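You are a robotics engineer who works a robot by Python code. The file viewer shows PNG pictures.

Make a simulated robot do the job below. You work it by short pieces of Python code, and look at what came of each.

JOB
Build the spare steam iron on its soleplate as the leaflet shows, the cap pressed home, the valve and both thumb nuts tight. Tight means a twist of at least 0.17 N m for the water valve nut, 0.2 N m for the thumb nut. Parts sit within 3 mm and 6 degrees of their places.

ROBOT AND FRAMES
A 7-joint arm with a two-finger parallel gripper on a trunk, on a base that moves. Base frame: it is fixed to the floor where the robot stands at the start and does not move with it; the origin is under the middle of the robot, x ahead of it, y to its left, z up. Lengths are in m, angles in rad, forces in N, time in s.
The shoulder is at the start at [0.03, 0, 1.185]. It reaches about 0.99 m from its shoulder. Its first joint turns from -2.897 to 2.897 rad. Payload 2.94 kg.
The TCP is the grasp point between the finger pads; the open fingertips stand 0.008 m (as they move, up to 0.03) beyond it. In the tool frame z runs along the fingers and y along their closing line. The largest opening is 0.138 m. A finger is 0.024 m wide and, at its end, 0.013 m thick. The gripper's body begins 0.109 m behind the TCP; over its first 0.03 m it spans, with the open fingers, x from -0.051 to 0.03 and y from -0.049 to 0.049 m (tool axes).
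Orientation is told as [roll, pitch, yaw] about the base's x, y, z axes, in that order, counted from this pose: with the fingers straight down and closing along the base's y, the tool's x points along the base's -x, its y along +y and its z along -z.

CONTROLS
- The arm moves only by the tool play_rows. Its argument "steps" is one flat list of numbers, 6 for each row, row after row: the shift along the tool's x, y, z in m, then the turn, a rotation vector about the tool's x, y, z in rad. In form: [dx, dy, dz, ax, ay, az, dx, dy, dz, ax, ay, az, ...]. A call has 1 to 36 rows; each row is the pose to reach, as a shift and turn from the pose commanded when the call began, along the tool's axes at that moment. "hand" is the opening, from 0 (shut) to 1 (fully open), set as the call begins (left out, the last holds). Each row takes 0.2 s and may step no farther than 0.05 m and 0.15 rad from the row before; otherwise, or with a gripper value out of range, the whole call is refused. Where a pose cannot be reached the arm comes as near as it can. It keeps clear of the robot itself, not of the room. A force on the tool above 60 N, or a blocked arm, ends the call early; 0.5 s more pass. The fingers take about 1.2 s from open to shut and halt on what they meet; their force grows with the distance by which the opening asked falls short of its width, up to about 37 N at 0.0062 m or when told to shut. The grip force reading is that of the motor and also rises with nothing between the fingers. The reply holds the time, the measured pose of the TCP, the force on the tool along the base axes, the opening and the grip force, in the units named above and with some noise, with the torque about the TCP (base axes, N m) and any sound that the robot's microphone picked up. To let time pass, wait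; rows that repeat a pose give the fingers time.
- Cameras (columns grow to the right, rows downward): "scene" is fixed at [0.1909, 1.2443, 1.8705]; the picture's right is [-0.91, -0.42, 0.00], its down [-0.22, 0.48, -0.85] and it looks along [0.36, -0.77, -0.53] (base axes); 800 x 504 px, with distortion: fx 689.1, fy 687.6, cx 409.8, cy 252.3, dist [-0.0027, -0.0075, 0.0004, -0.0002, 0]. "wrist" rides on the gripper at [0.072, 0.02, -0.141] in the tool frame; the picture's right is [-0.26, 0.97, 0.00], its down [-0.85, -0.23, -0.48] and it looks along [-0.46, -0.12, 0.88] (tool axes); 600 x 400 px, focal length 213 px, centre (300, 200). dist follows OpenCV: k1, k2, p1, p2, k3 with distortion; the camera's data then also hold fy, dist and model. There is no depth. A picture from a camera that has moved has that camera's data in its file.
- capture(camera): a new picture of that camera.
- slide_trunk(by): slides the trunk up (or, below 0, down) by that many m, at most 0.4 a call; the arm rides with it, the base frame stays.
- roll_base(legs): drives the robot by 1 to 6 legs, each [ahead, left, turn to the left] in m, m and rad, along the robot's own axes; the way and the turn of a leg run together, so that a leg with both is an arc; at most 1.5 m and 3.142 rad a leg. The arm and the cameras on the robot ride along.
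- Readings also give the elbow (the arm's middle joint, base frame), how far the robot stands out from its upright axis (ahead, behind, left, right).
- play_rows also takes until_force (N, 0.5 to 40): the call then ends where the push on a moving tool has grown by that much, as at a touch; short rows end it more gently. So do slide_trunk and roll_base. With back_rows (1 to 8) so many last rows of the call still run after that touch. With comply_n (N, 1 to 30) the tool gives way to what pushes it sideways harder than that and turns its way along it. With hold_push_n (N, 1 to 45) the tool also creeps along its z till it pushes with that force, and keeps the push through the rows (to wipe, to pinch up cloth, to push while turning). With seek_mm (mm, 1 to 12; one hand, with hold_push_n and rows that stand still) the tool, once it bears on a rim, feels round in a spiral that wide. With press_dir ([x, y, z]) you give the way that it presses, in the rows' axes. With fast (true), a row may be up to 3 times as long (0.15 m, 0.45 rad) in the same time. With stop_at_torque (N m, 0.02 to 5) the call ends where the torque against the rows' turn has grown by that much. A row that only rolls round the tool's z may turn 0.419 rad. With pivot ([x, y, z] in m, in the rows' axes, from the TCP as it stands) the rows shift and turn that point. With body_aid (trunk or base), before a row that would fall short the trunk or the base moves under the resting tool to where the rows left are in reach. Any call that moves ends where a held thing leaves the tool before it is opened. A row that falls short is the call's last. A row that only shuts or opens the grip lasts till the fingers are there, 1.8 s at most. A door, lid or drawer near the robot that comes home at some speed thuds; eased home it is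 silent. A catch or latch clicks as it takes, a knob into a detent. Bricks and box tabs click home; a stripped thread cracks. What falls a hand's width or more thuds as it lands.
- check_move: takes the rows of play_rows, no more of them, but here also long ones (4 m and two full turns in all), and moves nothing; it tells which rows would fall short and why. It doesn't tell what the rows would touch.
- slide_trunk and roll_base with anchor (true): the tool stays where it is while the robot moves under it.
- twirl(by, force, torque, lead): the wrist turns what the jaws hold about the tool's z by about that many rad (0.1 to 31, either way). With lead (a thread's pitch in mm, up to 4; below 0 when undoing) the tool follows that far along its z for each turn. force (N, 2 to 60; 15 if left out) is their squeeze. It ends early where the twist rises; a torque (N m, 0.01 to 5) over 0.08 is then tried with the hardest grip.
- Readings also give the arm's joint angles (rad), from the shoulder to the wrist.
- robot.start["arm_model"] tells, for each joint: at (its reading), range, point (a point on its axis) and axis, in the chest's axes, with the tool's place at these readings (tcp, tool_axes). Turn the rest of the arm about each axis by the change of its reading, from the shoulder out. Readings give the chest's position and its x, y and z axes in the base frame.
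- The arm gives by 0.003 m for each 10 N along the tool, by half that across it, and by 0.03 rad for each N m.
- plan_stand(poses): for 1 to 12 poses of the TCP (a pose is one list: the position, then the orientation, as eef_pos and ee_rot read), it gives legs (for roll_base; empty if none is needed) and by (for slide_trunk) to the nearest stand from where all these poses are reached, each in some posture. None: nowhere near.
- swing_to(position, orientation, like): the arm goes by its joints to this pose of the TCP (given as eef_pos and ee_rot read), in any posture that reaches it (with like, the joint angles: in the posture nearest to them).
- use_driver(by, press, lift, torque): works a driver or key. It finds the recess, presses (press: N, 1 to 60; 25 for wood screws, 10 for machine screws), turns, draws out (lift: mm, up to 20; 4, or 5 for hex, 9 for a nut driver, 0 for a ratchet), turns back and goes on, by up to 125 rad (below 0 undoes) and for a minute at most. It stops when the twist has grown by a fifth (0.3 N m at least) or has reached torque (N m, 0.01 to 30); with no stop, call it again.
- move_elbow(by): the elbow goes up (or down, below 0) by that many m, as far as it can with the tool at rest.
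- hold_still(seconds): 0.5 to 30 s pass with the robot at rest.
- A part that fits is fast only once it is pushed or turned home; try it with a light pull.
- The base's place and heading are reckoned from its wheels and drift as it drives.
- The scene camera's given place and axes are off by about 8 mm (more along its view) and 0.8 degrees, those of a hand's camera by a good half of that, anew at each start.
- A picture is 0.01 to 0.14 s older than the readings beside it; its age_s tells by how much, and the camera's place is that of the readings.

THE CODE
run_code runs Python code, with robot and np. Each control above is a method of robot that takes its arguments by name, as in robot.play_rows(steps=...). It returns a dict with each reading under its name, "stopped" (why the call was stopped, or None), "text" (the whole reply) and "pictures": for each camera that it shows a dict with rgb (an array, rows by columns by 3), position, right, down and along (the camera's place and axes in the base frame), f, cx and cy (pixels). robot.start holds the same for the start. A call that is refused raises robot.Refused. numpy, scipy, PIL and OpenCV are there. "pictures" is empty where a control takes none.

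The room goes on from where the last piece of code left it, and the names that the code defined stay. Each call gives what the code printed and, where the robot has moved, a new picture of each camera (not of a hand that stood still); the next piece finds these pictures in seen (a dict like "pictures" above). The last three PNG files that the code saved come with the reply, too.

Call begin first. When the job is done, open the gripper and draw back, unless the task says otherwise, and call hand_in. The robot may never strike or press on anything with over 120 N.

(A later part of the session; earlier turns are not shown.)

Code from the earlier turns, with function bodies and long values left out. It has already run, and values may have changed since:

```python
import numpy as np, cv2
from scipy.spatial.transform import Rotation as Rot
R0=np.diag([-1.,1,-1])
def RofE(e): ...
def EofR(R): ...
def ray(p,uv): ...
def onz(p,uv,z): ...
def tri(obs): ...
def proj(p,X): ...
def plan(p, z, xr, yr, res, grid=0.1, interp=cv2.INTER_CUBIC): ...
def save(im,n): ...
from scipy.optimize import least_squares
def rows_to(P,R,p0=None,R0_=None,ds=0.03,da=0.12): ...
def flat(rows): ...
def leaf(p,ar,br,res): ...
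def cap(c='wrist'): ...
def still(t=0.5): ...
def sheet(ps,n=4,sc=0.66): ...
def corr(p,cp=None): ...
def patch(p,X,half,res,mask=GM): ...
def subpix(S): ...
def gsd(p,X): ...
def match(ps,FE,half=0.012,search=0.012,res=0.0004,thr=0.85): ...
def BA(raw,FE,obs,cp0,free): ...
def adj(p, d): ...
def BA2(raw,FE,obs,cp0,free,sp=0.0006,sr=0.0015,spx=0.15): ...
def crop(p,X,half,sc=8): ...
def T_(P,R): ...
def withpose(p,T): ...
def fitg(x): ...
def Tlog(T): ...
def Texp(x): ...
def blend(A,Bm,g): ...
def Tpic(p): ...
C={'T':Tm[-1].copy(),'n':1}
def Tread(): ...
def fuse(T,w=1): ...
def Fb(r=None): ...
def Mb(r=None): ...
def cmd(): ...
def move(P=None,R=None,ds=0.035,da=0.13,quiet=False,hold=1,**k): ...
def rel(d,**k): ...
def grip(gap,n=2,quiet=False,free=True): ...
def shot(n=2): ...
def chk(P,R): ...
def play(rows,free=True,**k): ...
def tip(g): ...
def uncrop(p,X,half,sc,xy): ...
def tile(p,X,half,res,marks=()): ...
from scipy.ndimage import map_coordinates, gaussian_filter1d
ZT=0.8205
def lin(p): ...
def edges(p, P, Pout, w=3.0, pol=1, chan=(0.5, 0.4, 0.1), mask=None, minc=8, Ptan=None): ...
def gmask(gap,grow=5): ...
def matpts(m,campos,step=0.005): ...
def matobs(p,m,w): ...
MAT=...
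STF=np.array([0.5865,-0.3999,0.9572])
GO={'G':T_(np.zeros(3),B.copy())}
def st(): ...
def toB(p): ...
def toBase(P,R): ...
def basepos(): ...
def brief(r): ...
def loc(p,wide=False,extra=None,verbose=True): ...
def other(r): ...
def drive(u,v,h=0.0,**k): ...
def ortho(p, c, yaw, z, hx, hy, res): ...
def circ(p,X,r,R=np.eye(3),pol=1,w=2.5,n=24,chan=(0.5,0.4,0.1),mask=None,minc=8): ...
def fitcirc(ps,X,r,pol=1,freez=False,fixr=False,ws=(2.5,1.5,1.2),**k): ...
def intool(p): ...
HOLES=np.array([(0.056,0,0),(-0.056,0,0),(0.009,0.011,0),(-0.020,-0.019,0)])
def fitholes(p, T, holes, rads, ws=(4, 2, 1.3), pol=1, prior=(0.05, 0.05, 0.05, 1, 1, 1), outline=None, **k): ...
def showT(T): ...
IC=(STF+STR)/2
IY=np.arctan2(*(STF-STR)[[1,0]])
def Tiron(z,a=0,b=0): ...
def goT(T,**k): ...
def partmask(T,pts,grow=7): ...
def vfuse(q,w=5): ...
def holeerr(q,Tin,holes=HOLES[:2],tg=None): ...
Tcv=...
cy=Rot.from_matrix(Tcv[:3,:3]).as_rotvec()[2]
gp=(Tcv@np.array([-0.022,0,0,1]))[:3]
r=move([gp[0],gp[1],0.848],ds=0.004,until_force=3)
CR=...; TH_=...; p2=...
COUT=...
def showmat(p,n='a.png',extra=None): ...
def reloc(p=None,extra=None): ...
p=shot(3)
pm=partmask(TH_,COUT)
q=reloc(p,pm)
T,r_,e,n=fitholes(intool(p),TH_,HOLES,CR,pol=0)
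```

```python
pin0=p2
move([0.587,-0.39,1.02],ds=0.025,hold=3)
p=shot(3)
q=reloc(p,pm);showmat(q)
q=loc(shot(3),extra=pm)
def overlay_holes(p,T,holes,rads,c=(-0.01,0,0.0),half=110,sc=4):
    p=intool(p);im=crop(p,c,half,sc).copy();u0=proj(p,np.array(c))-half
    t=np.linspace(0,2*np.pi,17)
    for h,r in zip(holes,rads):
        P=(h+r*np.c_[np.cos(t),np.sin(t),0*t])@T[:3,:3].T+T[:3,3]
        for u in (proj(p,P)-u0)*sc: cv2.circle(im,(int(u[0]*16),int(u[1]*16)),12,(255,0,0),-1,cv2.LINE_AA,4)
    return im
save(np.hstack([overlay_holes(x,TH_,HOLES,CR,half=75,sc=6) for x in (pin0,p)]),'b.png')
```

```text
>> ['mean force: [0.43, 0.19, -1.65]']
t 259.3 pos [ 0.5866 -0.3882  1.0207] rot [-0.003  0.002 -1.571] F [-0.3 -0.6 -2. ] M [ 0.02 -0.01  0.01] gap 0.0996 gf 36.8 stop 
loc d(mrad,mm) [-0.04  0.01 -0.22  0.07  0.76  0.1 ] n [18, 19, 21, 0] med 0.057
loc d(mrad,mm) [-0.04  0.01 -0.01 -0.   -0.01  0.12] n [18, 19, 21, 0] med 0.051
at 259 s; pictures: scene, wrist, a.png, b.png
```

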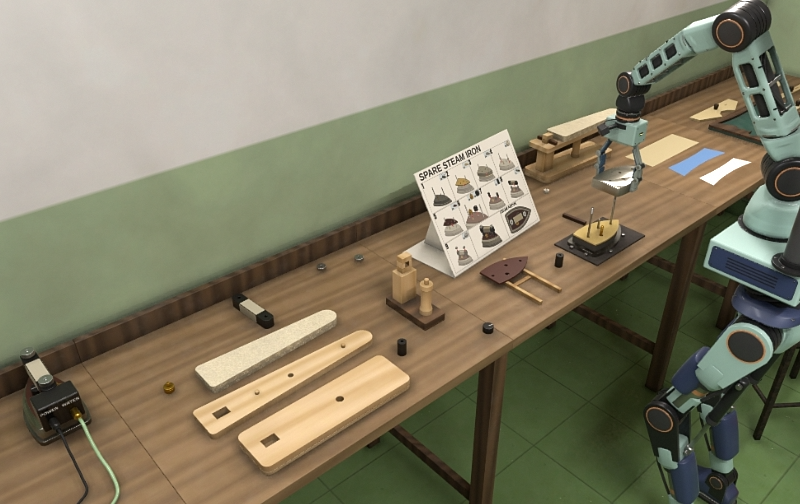

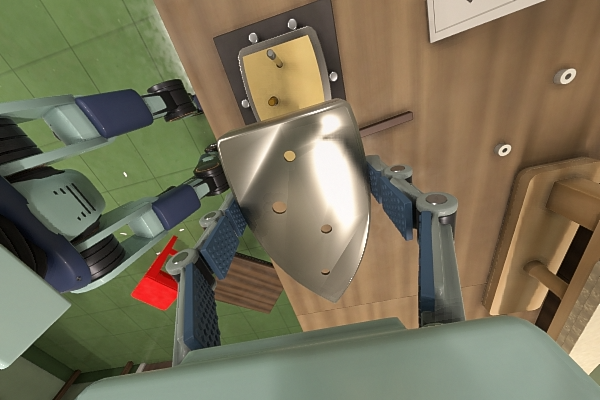

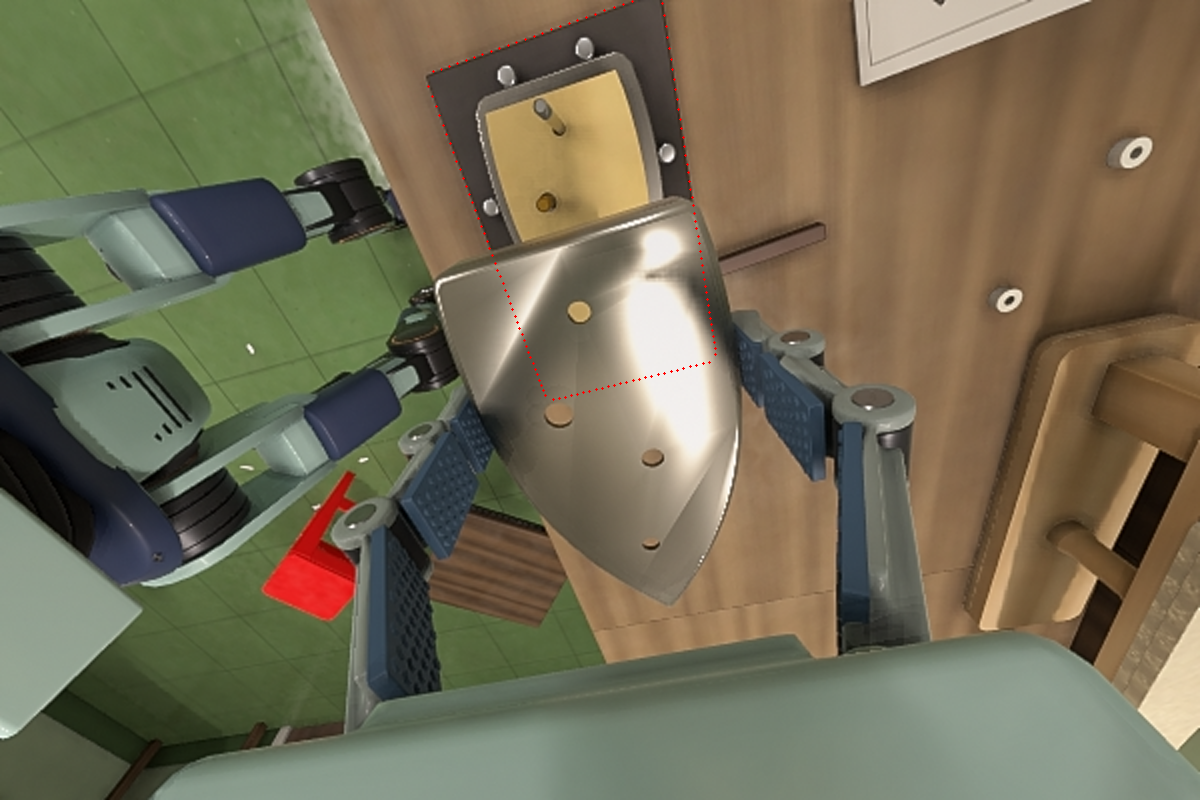

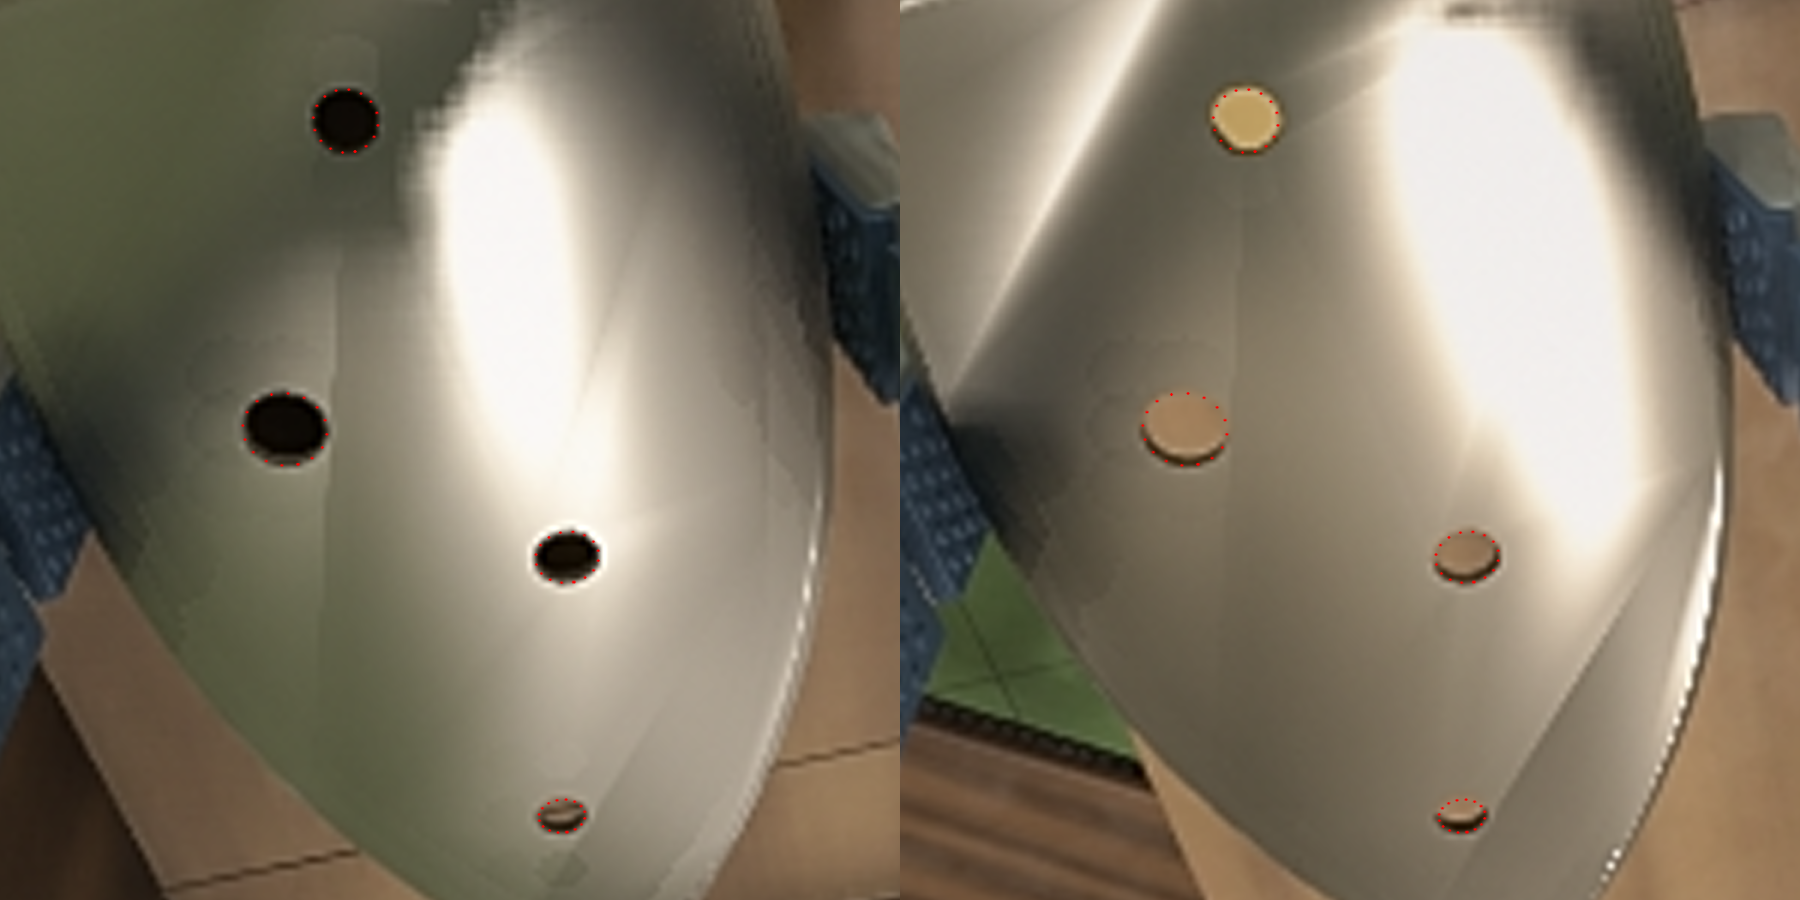

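```python
def align(Tpart,Tin,pm,tol=0.35,n=3,holes=HOLES[:2],tg=None):
    for i in range(n):
        q=loc(shot(2),extra=pm);T=T_(q['tcp'],q['R'])@Tin
        e=np.array([(T@np.r_[h,1]-Tpart@np.r_[h,1])[:3] for h in holes])*1000
        print('   err',e.round(2).tolist())
        vfuse(q,6)
        if np.abs(e[:,:2]).max()<tol or i==n-1: return q
        goT(Tpart@np.linalg.inv(Tin),ds=0.002,hold=2,free=False,quiet=True)
goT(Tiron(1.0)@np.linalg.inv(TH_),ds=0.02,quiet=True)
r=goT(Tiron(0.964)@np.linalg.inv(TH_),ds=0.004,until_force=2.5,free=False)
q=align(Tiron(0.964),TH_,pm)
r=goT(Tiron(0.950)@np.linalg.inv(TH_),ds=0.0007,until_force=2.2,free=False)
p2=shot(3);q=loc(p2,extra=pm);print(holeerr(q,TH_))
save(crop(intool(p2),[-0.02,0,0.0],100,5),'a.png')
```

```text
t 262.8 pos [ 0.5886 -0.3223  0.9645] rot [-0.004 -0.003 -1.58 ] F [ 0.7  0.7 -1.6] M [ 0.03 -0.02 -0.01] gap 0.0996 gf 36.0 stop 
loc d(mrad,mm) [ 0.14  0.15  0.13 -0.72  0.39  0.06] n [8, 6, 26, 0] med 0.064
   err [[0.34, -0.28, 0.02], [0.56, -0.28, -0.2]]
  >> ['mean force: [0.4, 0.06, -1.86]']
loc d(mrad,mm) [ 0.14  0.16  0.1  -0.58  0.46 -0.01] n [8, 6, 26, 0] med 0.063
   err [[0.28, -0.29, 0.3], [0.51, -0.29, 0.09]]
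  >> ['mean force: [-0.18, 0.16, -1.4]']
loc d(mrad,mm) [ 0.14 -0.13 -0.17  0.79  0.86  0.19] n [9, 5, 26, 0] med 0.06
   err [[-0.31, 0.43, -0.46], [-0.15, 0.43, -0.62]]
t 268.6 pos [ 0.5863 -0.3227  0.9505] rot [-0.005 -0.002 -1.572] F [ 0.3  0.3 -1.2] M [ 0.02 -0.    0.04] gap 0.0996 gf 36.1 stop 
loc d(mrad,mm) [ 0.14 -0.1   0.11  1.04  0.63  0.2 ] n [11, 5, 26, 0] med 0.047
[[ 0.83 -0.08 -7.2 ]
 [ 0.04 -0.08 -7.34]]
at 269 s; pictures: scene, wrist, a.png
```

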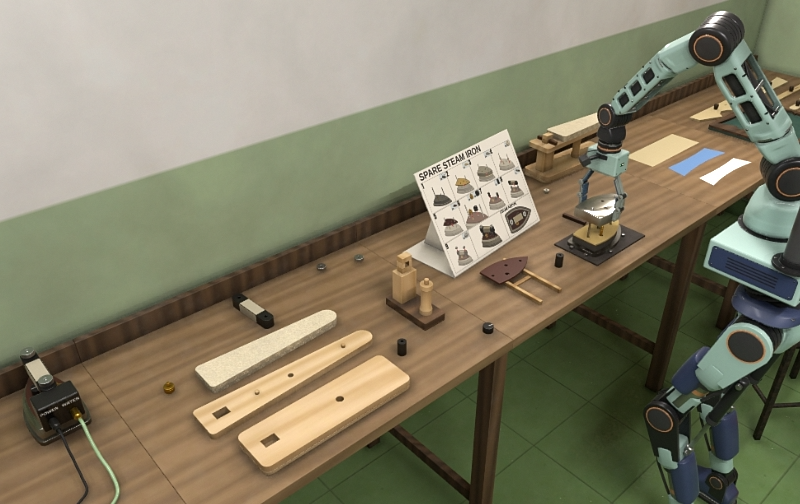

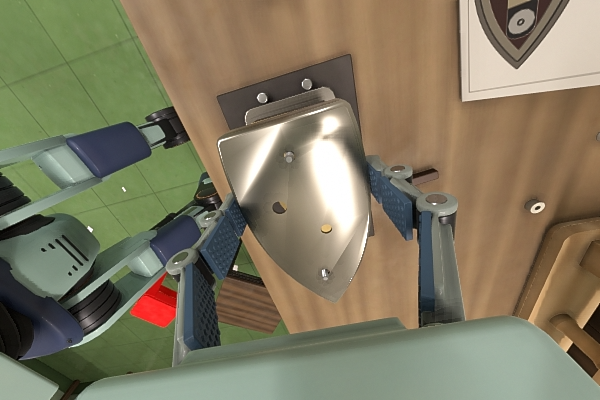

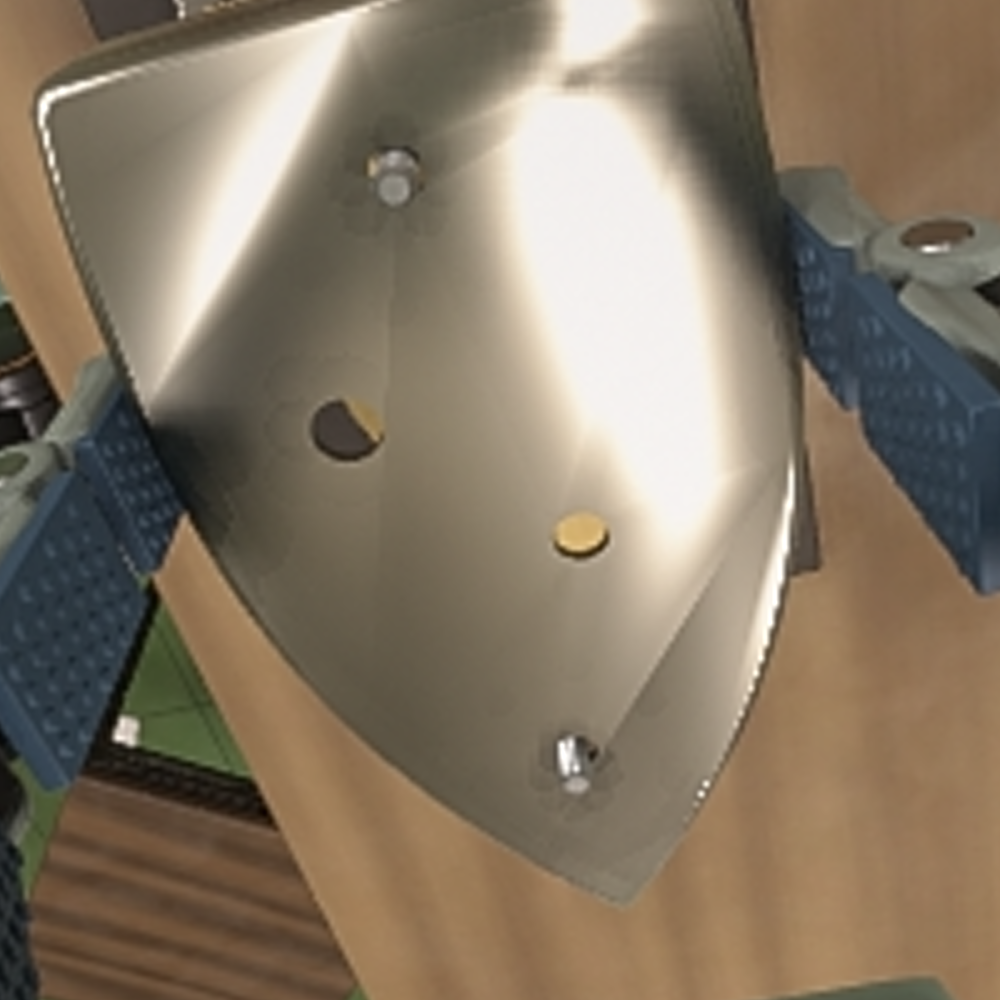

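```python
vfuse(q)
r=goT(Tiron(0.899)@np.linalg.inv(TH_),ds=0.003,until_force=2.5,free=False)
if not r['stopped']:
    q=align(Tiron(0.899),TH_,pm,tol=0.6,n=2)
    r=goT(Tiron(0.880)@np.linalg.inv(TH_),ds=0.001,until_force=2.5,free=False)
    if not r['stopped']:
        r=goT(Tiron(0.857)@np.linalg.inv(TH_),ds=0.001,until_force=3,free=False)
p2=shot(3);q=loc(p2,extra=pm);print(holeerr(q,TH_))
save(crop(intool(p2),[-0.02,0,0.0],130,4),'a.png')
```

```text
t 272.7 pos [ 0.5871 -0.3219  0.8992] rot [-0.005  0.    -1.58 ] F [ 0.1 -1.3 -1.7] M [ 0.06 -0.01 -0.01] gap 0.0996 gf 36.7 stop 
loc d(mrad,mm) [ 0.08 -0.01 -0.15  0.16  0.49  0.12] n [16, 7, 26, 2] med 0.058
   err [[-0.24, -0.16, 0.04], [-0.14, -0.16, 0.08]]
t 277.1 pos [ 0.5853 -0.3228  0.8809] rot [-0.005 -0.001 -1.58 ] F [ 0.6 -0.5 -2.1] M [ 0.02 -0.01 -0.01] gap 0.0996 gf 36.5 stop 
t 281.1 pos [ 0.5865 -0.322   0.8652] rot [-0.002  0.    -1.58 ] F [ 0.  -0.5 -1.1] M [-0.03 -0.09  0.02] gap 0.0996 gf 36.1 stop stopped in row 17: the force on the tool changed by as much as was ask
loc d(mrad,mm) [ 1.74 -0.   -0.58  0.18  1.02 -0.23] n [12, 32, 26, 11] med 0.051
[[  0.07   0.39 -92.31]
 [  0.31   0.39 -92.11]]
at 281 s; pictures: scene, wrist, a.png
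```

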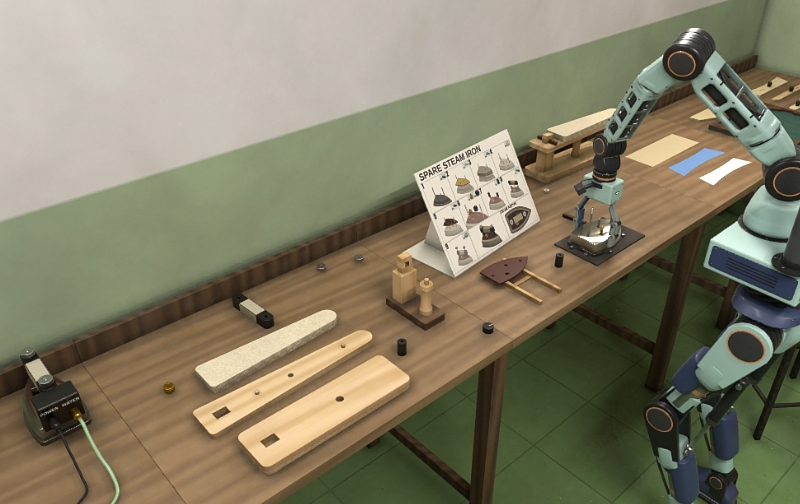

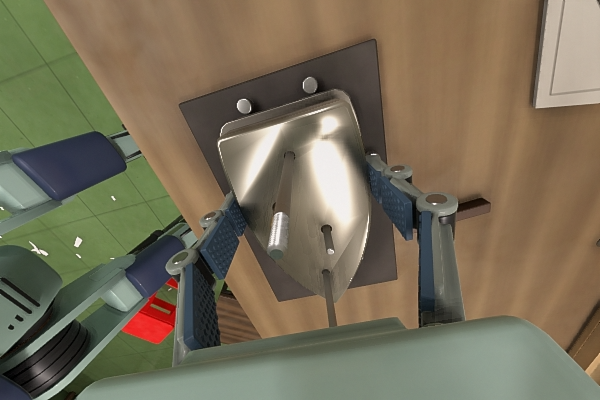

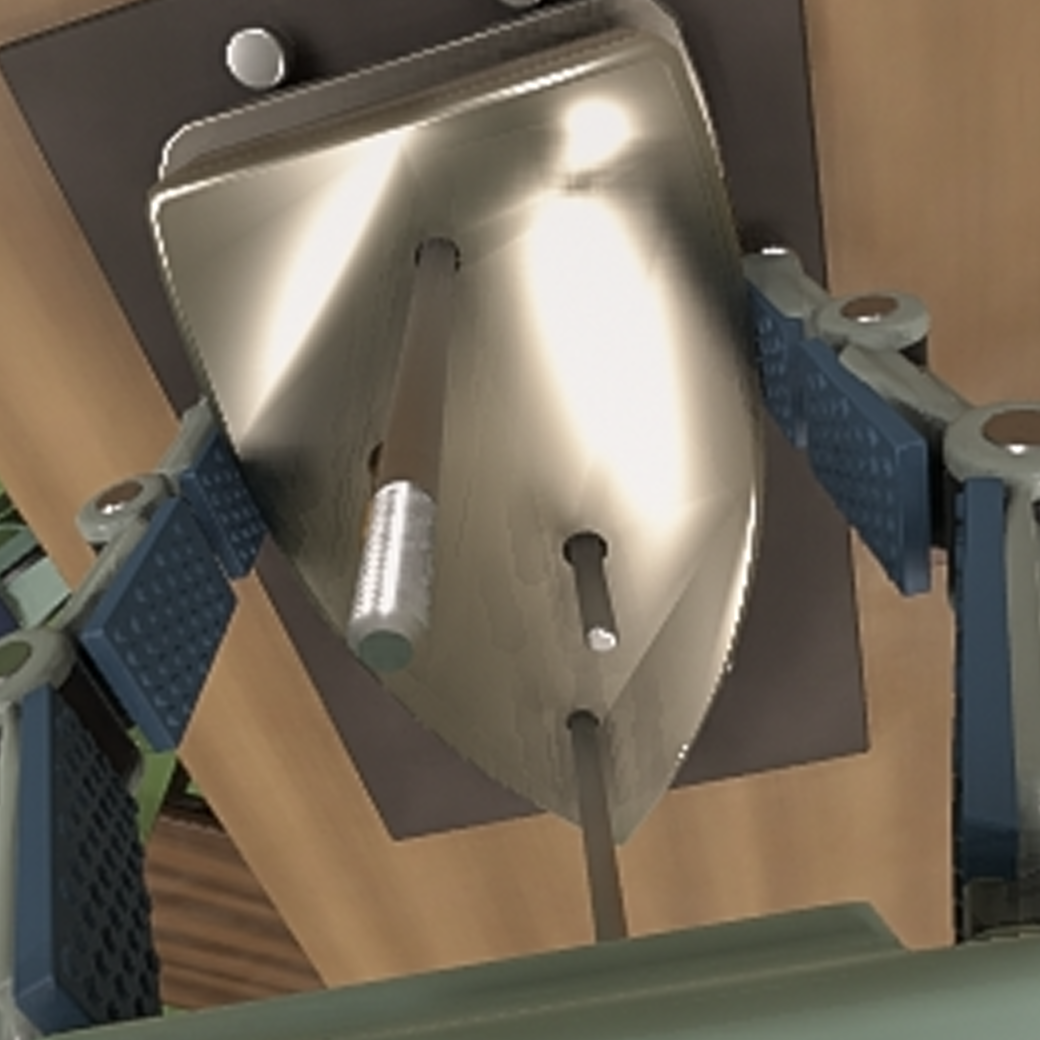

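```python
r=rel([0,0,-0.004],ds=0.0005,until_force=6,free=False)
q=loc(shot(2),extra=pm);print(holeerr(q,TH_))
grip(0.118,n=3)
rel([0,0,0.13],ds=0.015,hold=2)
grip(0.1382,n=2,quiet=True)
p=shot(3);q=loc(p);vfuse(q)
im=ortho(q,IC,IY,0.8645,0.12,0.07,0.0003)[0]
move([0.50,-0.34,1.0],[0,0,0],quiet=True)
move([0.50,-0.34,0.95],[0,-0.7,0],hold=2)
ps_=shot(3);q=loc(ps_)
save(im,'a.png');save(crop(q,[0.586,-0.345,0.88],150,4),'b.png')
```

```text
t 283.0 pos [ 0.5862 -0.3221  0.8652] rot [-0.002  0.    -1.58 ] F [-0.5 -0.6  0.7] M [-0.01 -0.05 -0.02] gap 0.0996 gf 36.4 stop stopped in row 7: the force on the tool changed by as much as was aske
loc d(mrad,mm) [ 1.66  0.   -0.63  0.18  1.08 -0.23] n [13, 32, 26, 11] med 0.056
[[ -0.27   0.38 -92.34]
 [ -0.03   0.38 -92.13]]
  >> ['mean force: [0.01, -0.06, -0.07]']
t 283.9 pos [ 0.5863 -0.3221  0.8651] rot [-0.009  0.006 -1.579] F [-0.7 -1.1 -0.4] M [0.   0.   0.02] gap 0.1181 gf 0.0 stop 
  >> ['mean force: [-0.22, 0.2, 0.15]']
t 286.2 pos [ 0.5871 -0.3224  0.9945] rot [-0.009  0.006 -1.579] F [0.3 0.9 0.1] M [ 0.02 -0.   -0.02] gap 0.1181 gf 0.0 stop 
  >> ['mean force: [0.2, -0.05, 0.27]']
loc d(mrad,mm) [ 0.32 -0.08 -0.08  0.2   0.29  0.61] n [44, 44, 26, 24] med 0.066
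  >> ['out of reach, approached as far as the arm can: row 4 (row 4: joint 4 at its end (1 is at the shoulder); short by 0.011 m and 0.157 rad)']
t 291.4 pos [ 0.5005 -0.3398  0.9763] rot [-0.001 -0.314  0.003] F [-0.1  0.4  0.4] M [-0.02  0.   -0.03] gap 0.138 gf 0.1 stop 
loc d(mrad,mm) [ 0.17 -0.6   0.35  0.39  0.9   0.74] n [13, 44, 26, 26] med 0.065
at 291 s; pictures: scene, wrist, a.png, b.png
```

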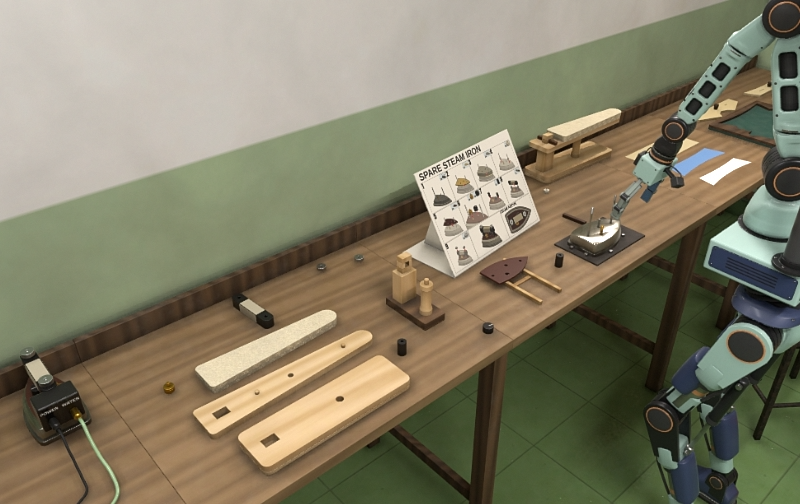

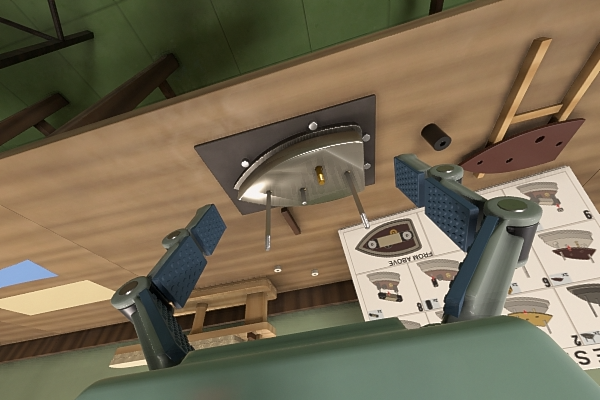

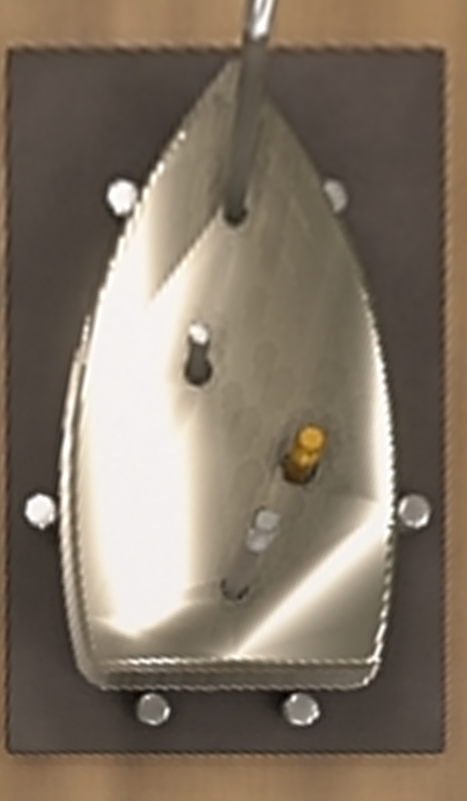

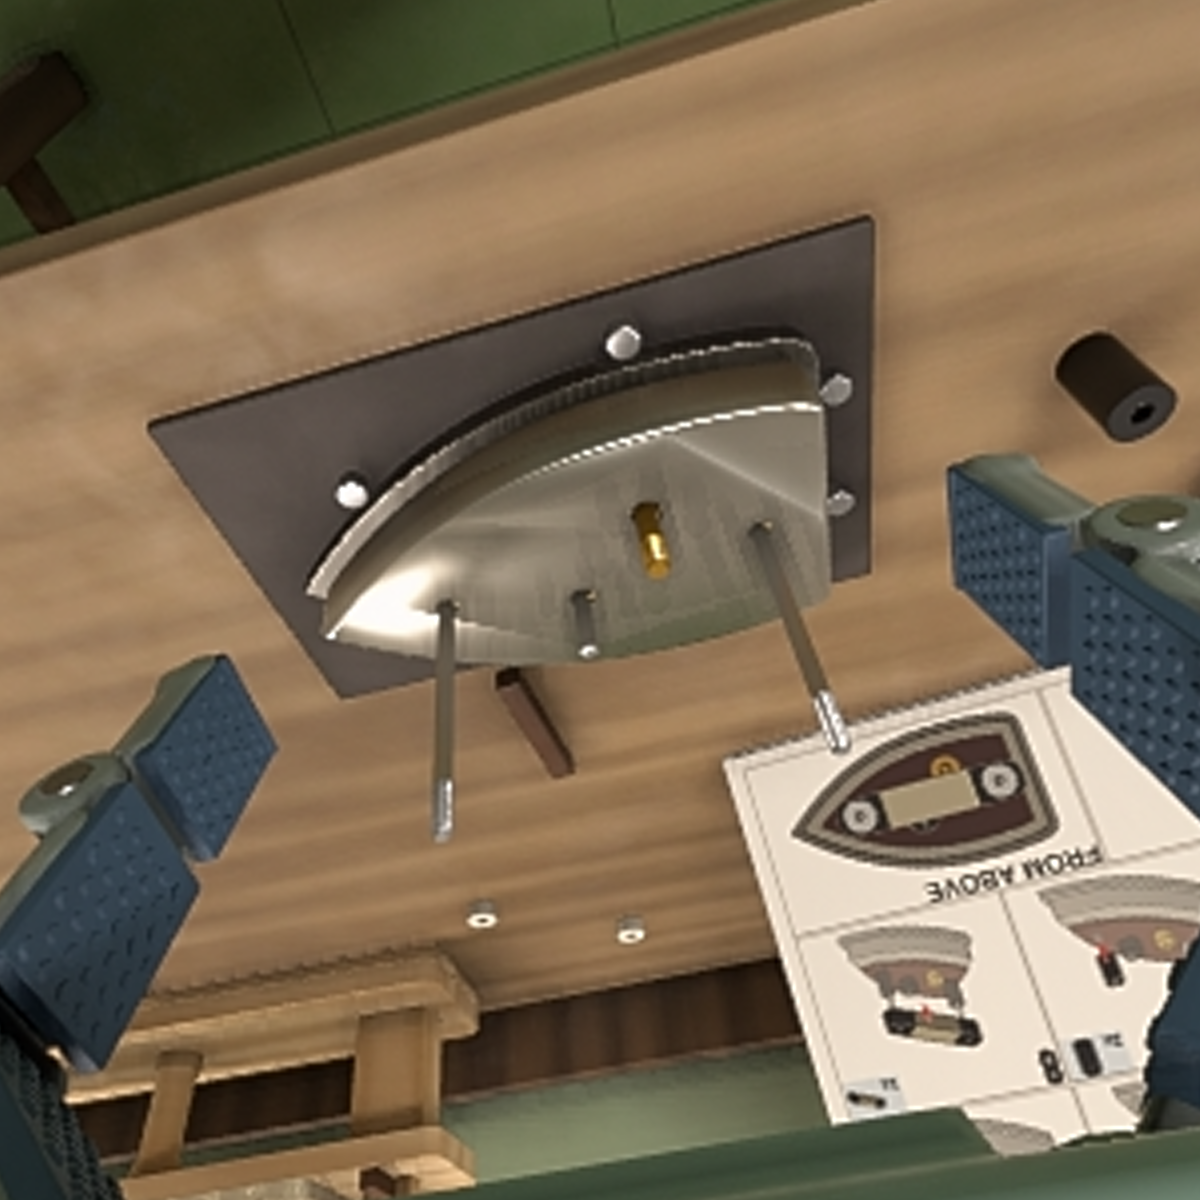

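```python
move([0.56,-0.40,1.05],[0,0,0],quiet=True)
drive(0.14,-0.46);drive(0.255,-0.46)
move([0.60,-0.36,1.02],[0,0,0],hold=2)
q=reloc();print(basepos())
grip(0.04,n=2,quiet=True)
print(chk([0.953,-0.402,0.851],[0,0,0]))
move([0.80,-0.42,1.0],[0,0,0],quiet=True)
move([0.925,-0.42,0.90],[0,0,0],hold=2)
pw2=shot(3)
WA=[]
for X in ([0.953,-0.402,0.8305],[0.889,-0.488,0.8305]):
    o=fitcirc([pw2],X,0.009,pol=-1,ws=(5,2,1.2),mask=gmask(0.04));print(o)
    o2=fitcirc([pw2],o[0],0.0035,pol=1,mask=gmask(0.04));print(o2);WA.append(o2[0])
save(np.hstack([tile(pw2,X,0.02,0.0001,[(0,0,0.0035,(255,0,0)),(0,0,0.009,(255,0,0))]) for X in WA]),'a.png')
```

```text
t 294.3 pos [ 0.5766 -0.4701  1.0508] rot [-0.003  0.     0.009] F [-0.   0.3 -0.4] M [ 0.02  0.01 -0.04] gap 0.138 gf 0.1 stop 
base [ 0.1403 -0.4591  1.1887  0.0008] elbow [0.0995, -0.521, 1.5269] q [-0.244, 0.255, -0.302, 2.053, 0.094, 0.85, -0.12] out [0.486, 0.283, 0.283, 0.283] trunk [-0.409, 0.044]
drive took 1.6 for 0.075
t 295.8 pos [ 0.6877 -0.4713  1.0515] rot [-0.003  0.     0.007] F [-0.1  0.6 -0.5] M [0.01 0.02 0.04] gap 0.138 gf 0.1 stop 
base [ 0.2548 -0.4615  1.1885 -0.0016] elbow [0.1999, -0.5697, 1.5287] q [-0.244, 0.255, -0.302, 2.053, 0.094, 0.85, -0.12] out [0.486, 0.283, 0.283, 0.283] trunk [-0.409, 0.044]
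drive took 1.5 for 0.115
  >> ['mean force: [-0.11, 0.6, -0.83]']
t 297.2 pos [ 0.6008 -0.3598  1.0208] rot [-0.004  0.001 -0.001] F [-0.5  0.6  0. ] M [0. 0. 0.] gap 0.138 gf 0.1 stop 
loc d(mrad,mm) [-0.15  0.09 -1.4   1.55 -0.21 -0.18] n [43, 44, 26, 26] med 0.072
[ 0.2567 -0.4614  1.1885 -0.003 ]
  >> ['mean force: [-0.1, -0.21, -0.07]']
every row is in reach
  >> ['mean force: [0.66, -0.18, 0.02]']
t 302.3 pos [ 0.925  -0.4184  0.9001] rot [0.006 0.001 0.007] F [0.9 0.4 0.4] M [0.01 0.01 0.03] gap 0.0406 gf 0.1 stop 
(array([ 0.9515, -0.4031,  0.8305]), np.float64(0.008930983358289648), 0.054764392821062394, 13)
(array([ 0.9515, -0.4031,  0.8305]), np.float64(0.003419668313245788), 0.04005477973848982, 14)
(array([ 0.8874, -0.4884,  0.8305]), np.float64(0.008930972988219236), 0.039418270779526324, 24)
(array([ 0.8876, -0.4885,  0.8305]), np.float64(0.003512693376841794), 0.04227365131092185, 24)
at 302 s; pictures: scene, wrist, a.png
```

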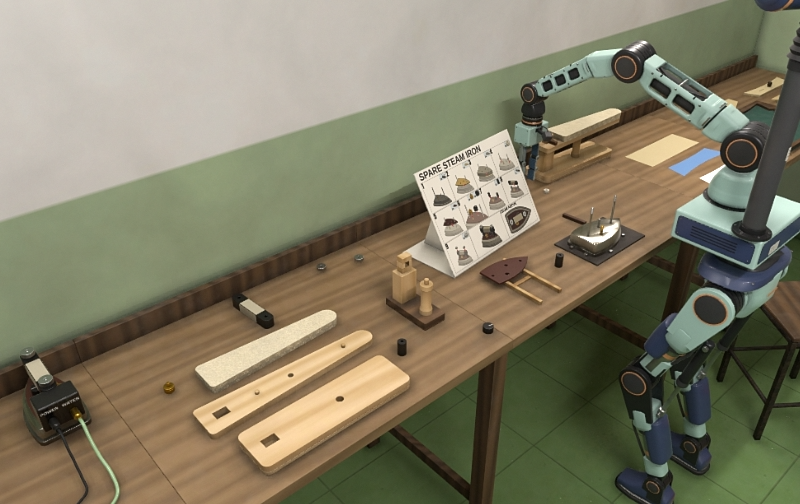

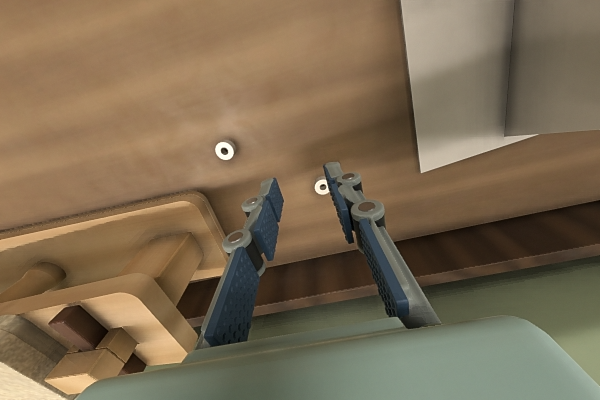

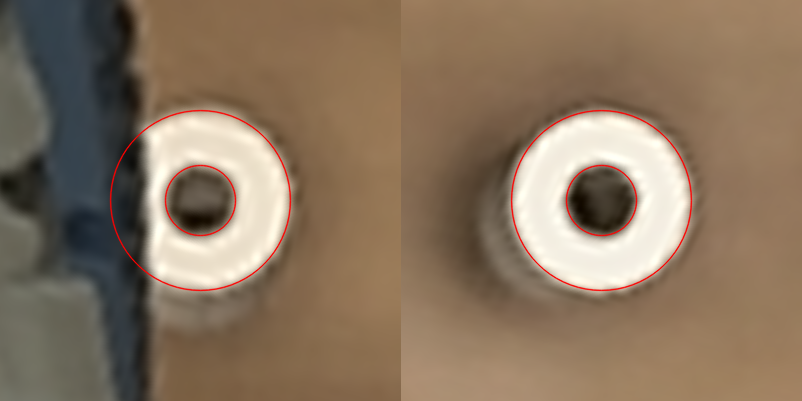

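```python
def pick_round(X,dia,ztip,yaw,pre=0.012,squeeze=0.0035,ztop=None,R=None):
    g=dia+pre; z=ztip+tip(dia)
    grip(g,n=2,quiet=True)
    move([X[0],X[1],max(z+0.012,ztop+tip(g)+0.006)],[0,0,yaw],ds=0.015,hold=2,quiet=True)
    return g,z
g,z=pick_round(WA[0],0.018,ZT+0.0012,0,ztop=0.831)
pa=shot(3)
o=fitcirc([pa],WA[0],0.009,pol=-1,ws=(4,2,1.2));print(o)
print(fitcirc([pa,pw2],o[0],0.0035,pol=1,freez=True))
X=o[0]
r=move([X[0],X[1],z],ds=0.003,until_force=3)
grip(0.0145,n=4)
pb=shot(3)
Ti=np.linalg.inv(T_(pb['tcp'],pb['R']));Xi=(Ti@np.r_[X,1])[:3];print(Xi)
def inhand(p,Xi,r,pol=1,**k): 
    return fitcirc([intool(p)],Xi,r,pol=pol,**k)
o=inhand(pb,Xi,0.0035);print(o)
rel([0,0,0.03],ds=0.006,hold=2)
pc=shot(3);o=inhand(pc,o[0],0.0035);print(o);XI=o[0]
save(np.hstack([crop(intool(x),XI,30,10) for x in (pa,pb,pc)]),'a.png')
```

```text
>> ['mean force: [-0.05, -0.34, -0.03]']
  >> ['mean force: [-0.14, -0.18, -0.52]']
(array([ 0.9504, -0.4039,  0.8305]), np.float64(0.008951569951432358), 0.043731100863782645, 24)
(array([ 0.9463, -0.4031,  0.8409]), np.float64(0.0033617589060971724), 0.13254012277696464, 48)
t 306.0 pos [ 0.9495 -0.4037  0.8504] rot [ 0.006 -0.001  0.007] F [ 0.4  1.1 -0.2] M [-0.02  0.    0.01] gap 0.0305 gf 0.1 stop 
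  >> ['mean force: [-0.31, 0.05, 0.16]']
t 307.2 pos [ 0.9495 -0.4036  0.8504] rot [ 0.004 -0.    -0.003] F [0.4 0.6 0.5] M [0.02 0.02 0.  ] gap 0.0178 gf 13.7 stop 
[-0.0001 -0.      0.0204]
(array([-0.001 ,  0.0001,  0.0204]), np.float64(0.0034666713233980962), 0.11411918177741154, 20)
  >> ['mean force: [-0.17, -0.25, -0.05]']
t 308.9 pos [ 0.9504 -0.4041  0.8822] rot [ 0.004 -0.    -0.003] F [-0.4  0.5 -0.6] M [-0.04  0.04 -0.03] gap 0.0178 gf 14.2 stop 
(array([-0.0021, -0.0001,  0.0204]), np.float64(0.0026461137578495586), 0.29770286030923737, 18)
at 309 s; pictures: scene, wrist, a.png
```

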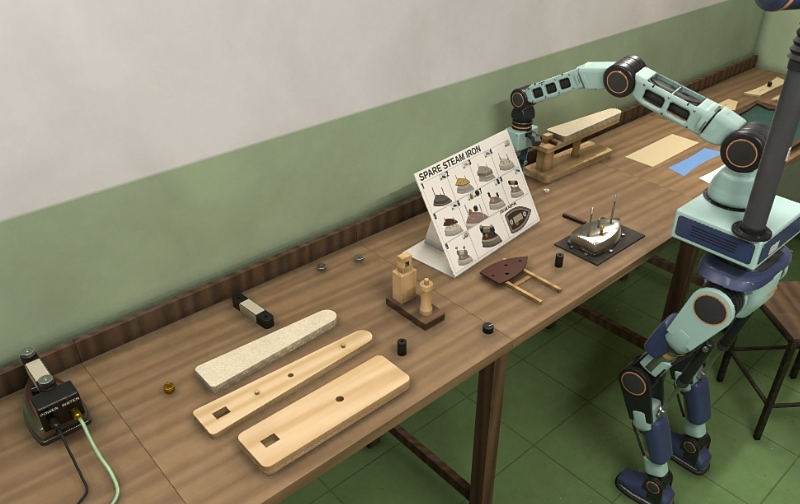

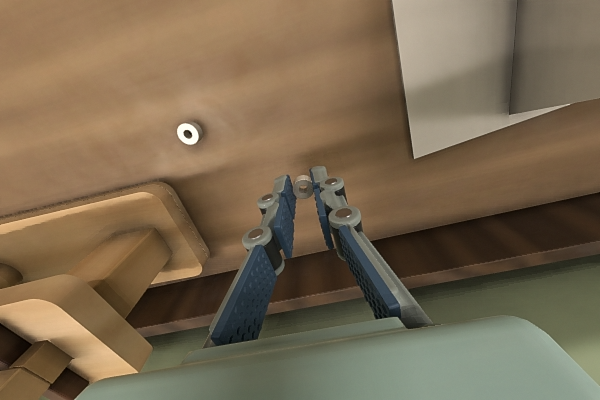

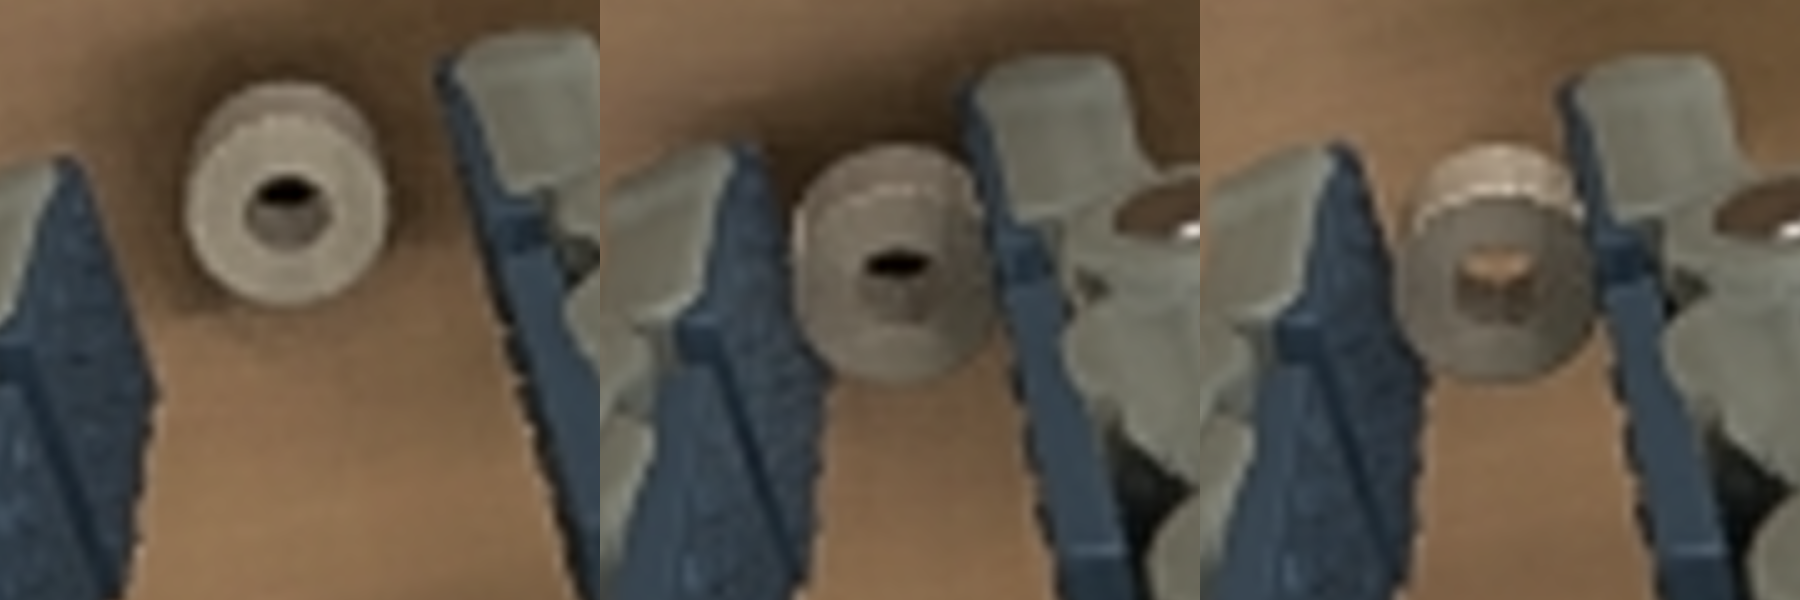

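```python
def cedges(p,P,Ptan,w=2.0,minc=5):
    uv=proj(p,P);t=proj(p,Ptan)-uv;t/=np.linalg.norm(t,axis=1)[:,None];n=np.c_[-t[:,1],t[:,0]]
    g=lin(p);ss=np.arange(-w-1.5,w+1.51,0.125);D=0
    chans=[g@np.array([.33,.4,.27]),g[...,0]-g[...,2]]
    for ch in chans:
        prof=0
        for k in(-0.6,0,0.6):
            q=uv[:,None,:]+ss[None,:,None]*n[:,None,:]+k*t[:,None,:]
            prof=prof+map_coordinates(ch,[q[...,1],q[...,0]],order=1,mode='nearest')/3
        D=D+(gaussian_filter1d(prof,4.0,axis=1,order=1)*8)**2
    d=np.sqrt(D);d2=d.copy();d2[:,:12]=-1;d2[:,-12:]=-1
    i=d2.argmax(1);ar=np.arange(len(i));a,b,c=d[ar,i-1],d[ar,i],d[ar,i+1]
    off=ss[i]+0.125*np.clip((a-c)/(2*(a-2*b+c)-1e-9),-1,1)
    return uv+off[:,None]*n,n,(b>minc)&(i>12)&(i<len(ss)-13)
def cylpts(p,c,ztop,zbot,r,span=1.0,n=15):
    a0=np.arctan2(p['position'][1]-c[1],p['position'][0]-c[0]);P=[];Tn=[]
    for z,a in((zbot,a0),(ztop,a0+np.pi)):
        t=a+np.linspace(-span,span,n);P.append(np.c_[c[0]+r*np.cos(t),c[1]+r*np.sin(t),np.full(n,z)]);Tn.append(np.c_[-np.sin(t),np.cos(t),0*t])
    P=np.vstack(P);return P,P+np.vstack(Tn)*0.0003
def fitcyl(p,c,ztop,zbot,r,span=0.9,ws=(2.5,1.5,1.0),freeh=True):
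    x=np.r_[c[0],c[1],0.0]
    for w in ws:
        P,Tn=cylpts(p,x,ztop+x[2],zbot-x[2],r,span);uv,n,ok=cedges(p,P,Tn,w)
        f=lambda y:np.r_[((proj(p,cylpts(p,y,ztop+y[2],zbot-y[2],r,span)[0])-uv)*n).sum(1)[ok],y[2]*(30 if freeh else 1e5)]
        s_=least_squares(f,x,loss='cauchy',f_scale=0.4,x_scale=0.001);x=s_.x
    return x,round(float(np.median(np.abs(s_.fun[:-1]))),3),int(ok.sum())
def showcyl(p,c,ztop,zbot,r,rh=None,half=30,sc=10):
    X=np.array([c[0],c[1],ztop]);im=crop(p,X,half,sc).copy();u0=proj(p,X)-half;t=np.linspace(0,2*np.pi,37)
    L=[(cylpts(p,c,ztop,zbot,r,1.4)[0],(255,0,0))]
    if rh: L.append((X+rh*np.c_[np.cos(t),np.sin(t),0*t][::2],(0,255,0)))
    for P,col in L:
        for u in (proj(p,P)-u0)*sc: cv2.circle(im,(int(u[0]*16),int(u[1]*16)),24,col,-1,cv2.LINE_AA,4)
    return im
ims=[]
for x in (pb,pc):
    o=fitcyl(intool(x),[-0.001,0],0.0204,0.0304,0.009);print(o);ims.append(showcyl(intool(x),o[0],0.0204+o[0][2],0.0304-o[0][2],0.009,0.0035))
o2=fitcyl(pa,X,0.8305,0.8205,0.009);print(o2);ims.append(showcyl(pa,o2[0],0.8305+o2[0][2],0.8205-o2[0][2],0.009,0.0035))
save(np.hstack(ims),'a.png')
```

```text
(array([-0.0011,  0.0001,  0.0005]), 0.106, 30)
(array([-0.0013, -0.0001,  0.0002]), 0.108, 29)
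(array([ 0.9507, -0.404 , -0.0006]), 0.052, 30)
at 309 s; pictures: a.png
```

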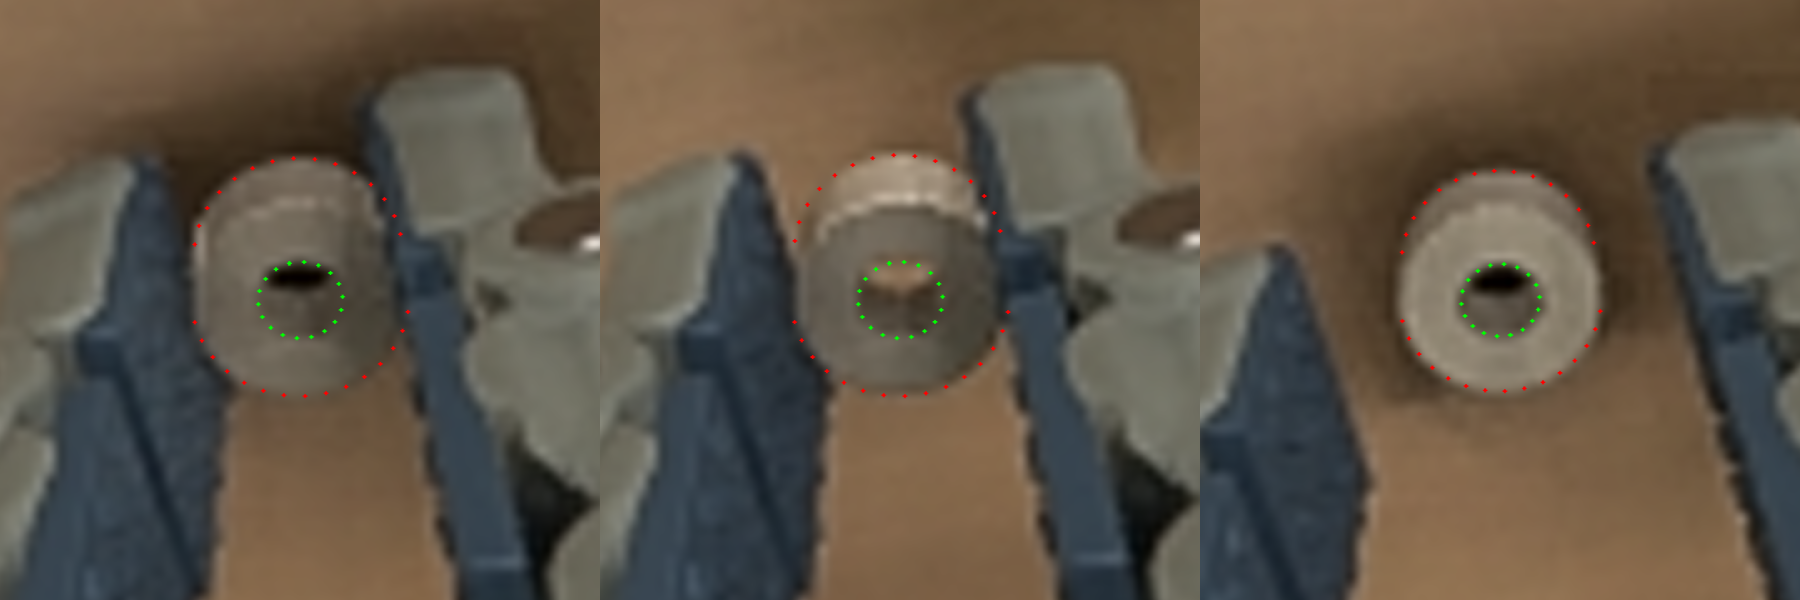

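```python
def Tround(Xi): return T_(Xi,R0.copy())   # part frame (z up) in the tool
def Tat(X,z,yaw): return T_([X[0],X[1],z],Rot.from_euler('z',yaw).as_matrix())
def roundmask(Xi,r,h):
    t=np.linspace(0,6.28,12);return partmask(Tround(Xi),[(r*np.cos(a),r*np.sin(a),z) for a in t for z in(0,h)])
O1=np.zeros((1,3))
def thread_on(X,Xi,r,h,yaw,ztop,depth=0.008,f=2.2):
    Tin=Tround(Xi);pm=roundmask(Xi,r,h);Ti=np.linalg.inv(Tin)
    goT(Tat(X,max(ztop+0.025,0.985),yaw)@Ti,quiet=True,ds=0.025)
    r_=goT(Tat(X,ztop+0.003,yaw)@Ti,ds=0.006,hold=2,quiet=True)
    q=align(Tat(X,ztop+0.003,yaw),Tin,pm,holes=O1,tol=0.3)
    r_=goT(Tat(X,ztop-depth,yaw)@Ti,ds=0.0007,until_force=f,free=False)
    p=shot(2);q=loc(p,extra=pm);print('at',holeerr(q,Tin,O1,[np.r_[X[:2],ztop]]))
    return r_,p,q
XI=np.array([-0.0012,0,0.0302])
move([0.90,-0.42,0.98],quiet=True,ds=0.025)
move([0.70,-0.42,1.03],[0,0,-0.8],quiet=True,ds=0.03)
r,p,q=thread_on(STF,XI,0.009,0.009,IY,0.9572,depth=0.012)
save(crop(intool(p),XI,50,8),'a.png')
```

```text
>> ['mean force: [-0.02, 0.05, -0.34]']
loc d(mrad,mm) [ 0.04 -0.03  0.37  0.08 -0.02  0.71] n [40, 36, 9, 2] med 0.054
   err [[1.26, 0.25, -0.4]]
  >> ['mean force: [0.14, 0.18, 0.15]']
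loc d(mrad,mm) [ 0.12 -0.08  0.27  1.15  0.36 -0.03] n [40, 35, 10, 3] med 0.062
   err [[0.13, 0.14, 0.05]]
t 321.3 pos [ 0.5857 -0.3993  0.9753] rot [ 0.    -0.004 -1.578] F [ 0.5 -0.4 -0.1] M [ 0.03 -0.03 -0.01] gap 0.0178 gf 14.0 stop 
loc d(mrad,mm) [ 0.16 -0.09  0.33  1.02  0.84  0.29] n [39, 36, 6, 3] med 0.053
at [[  0.11  -0.19 -12.09]]
at 321 s; pictures: scene, wrist, a.png
```

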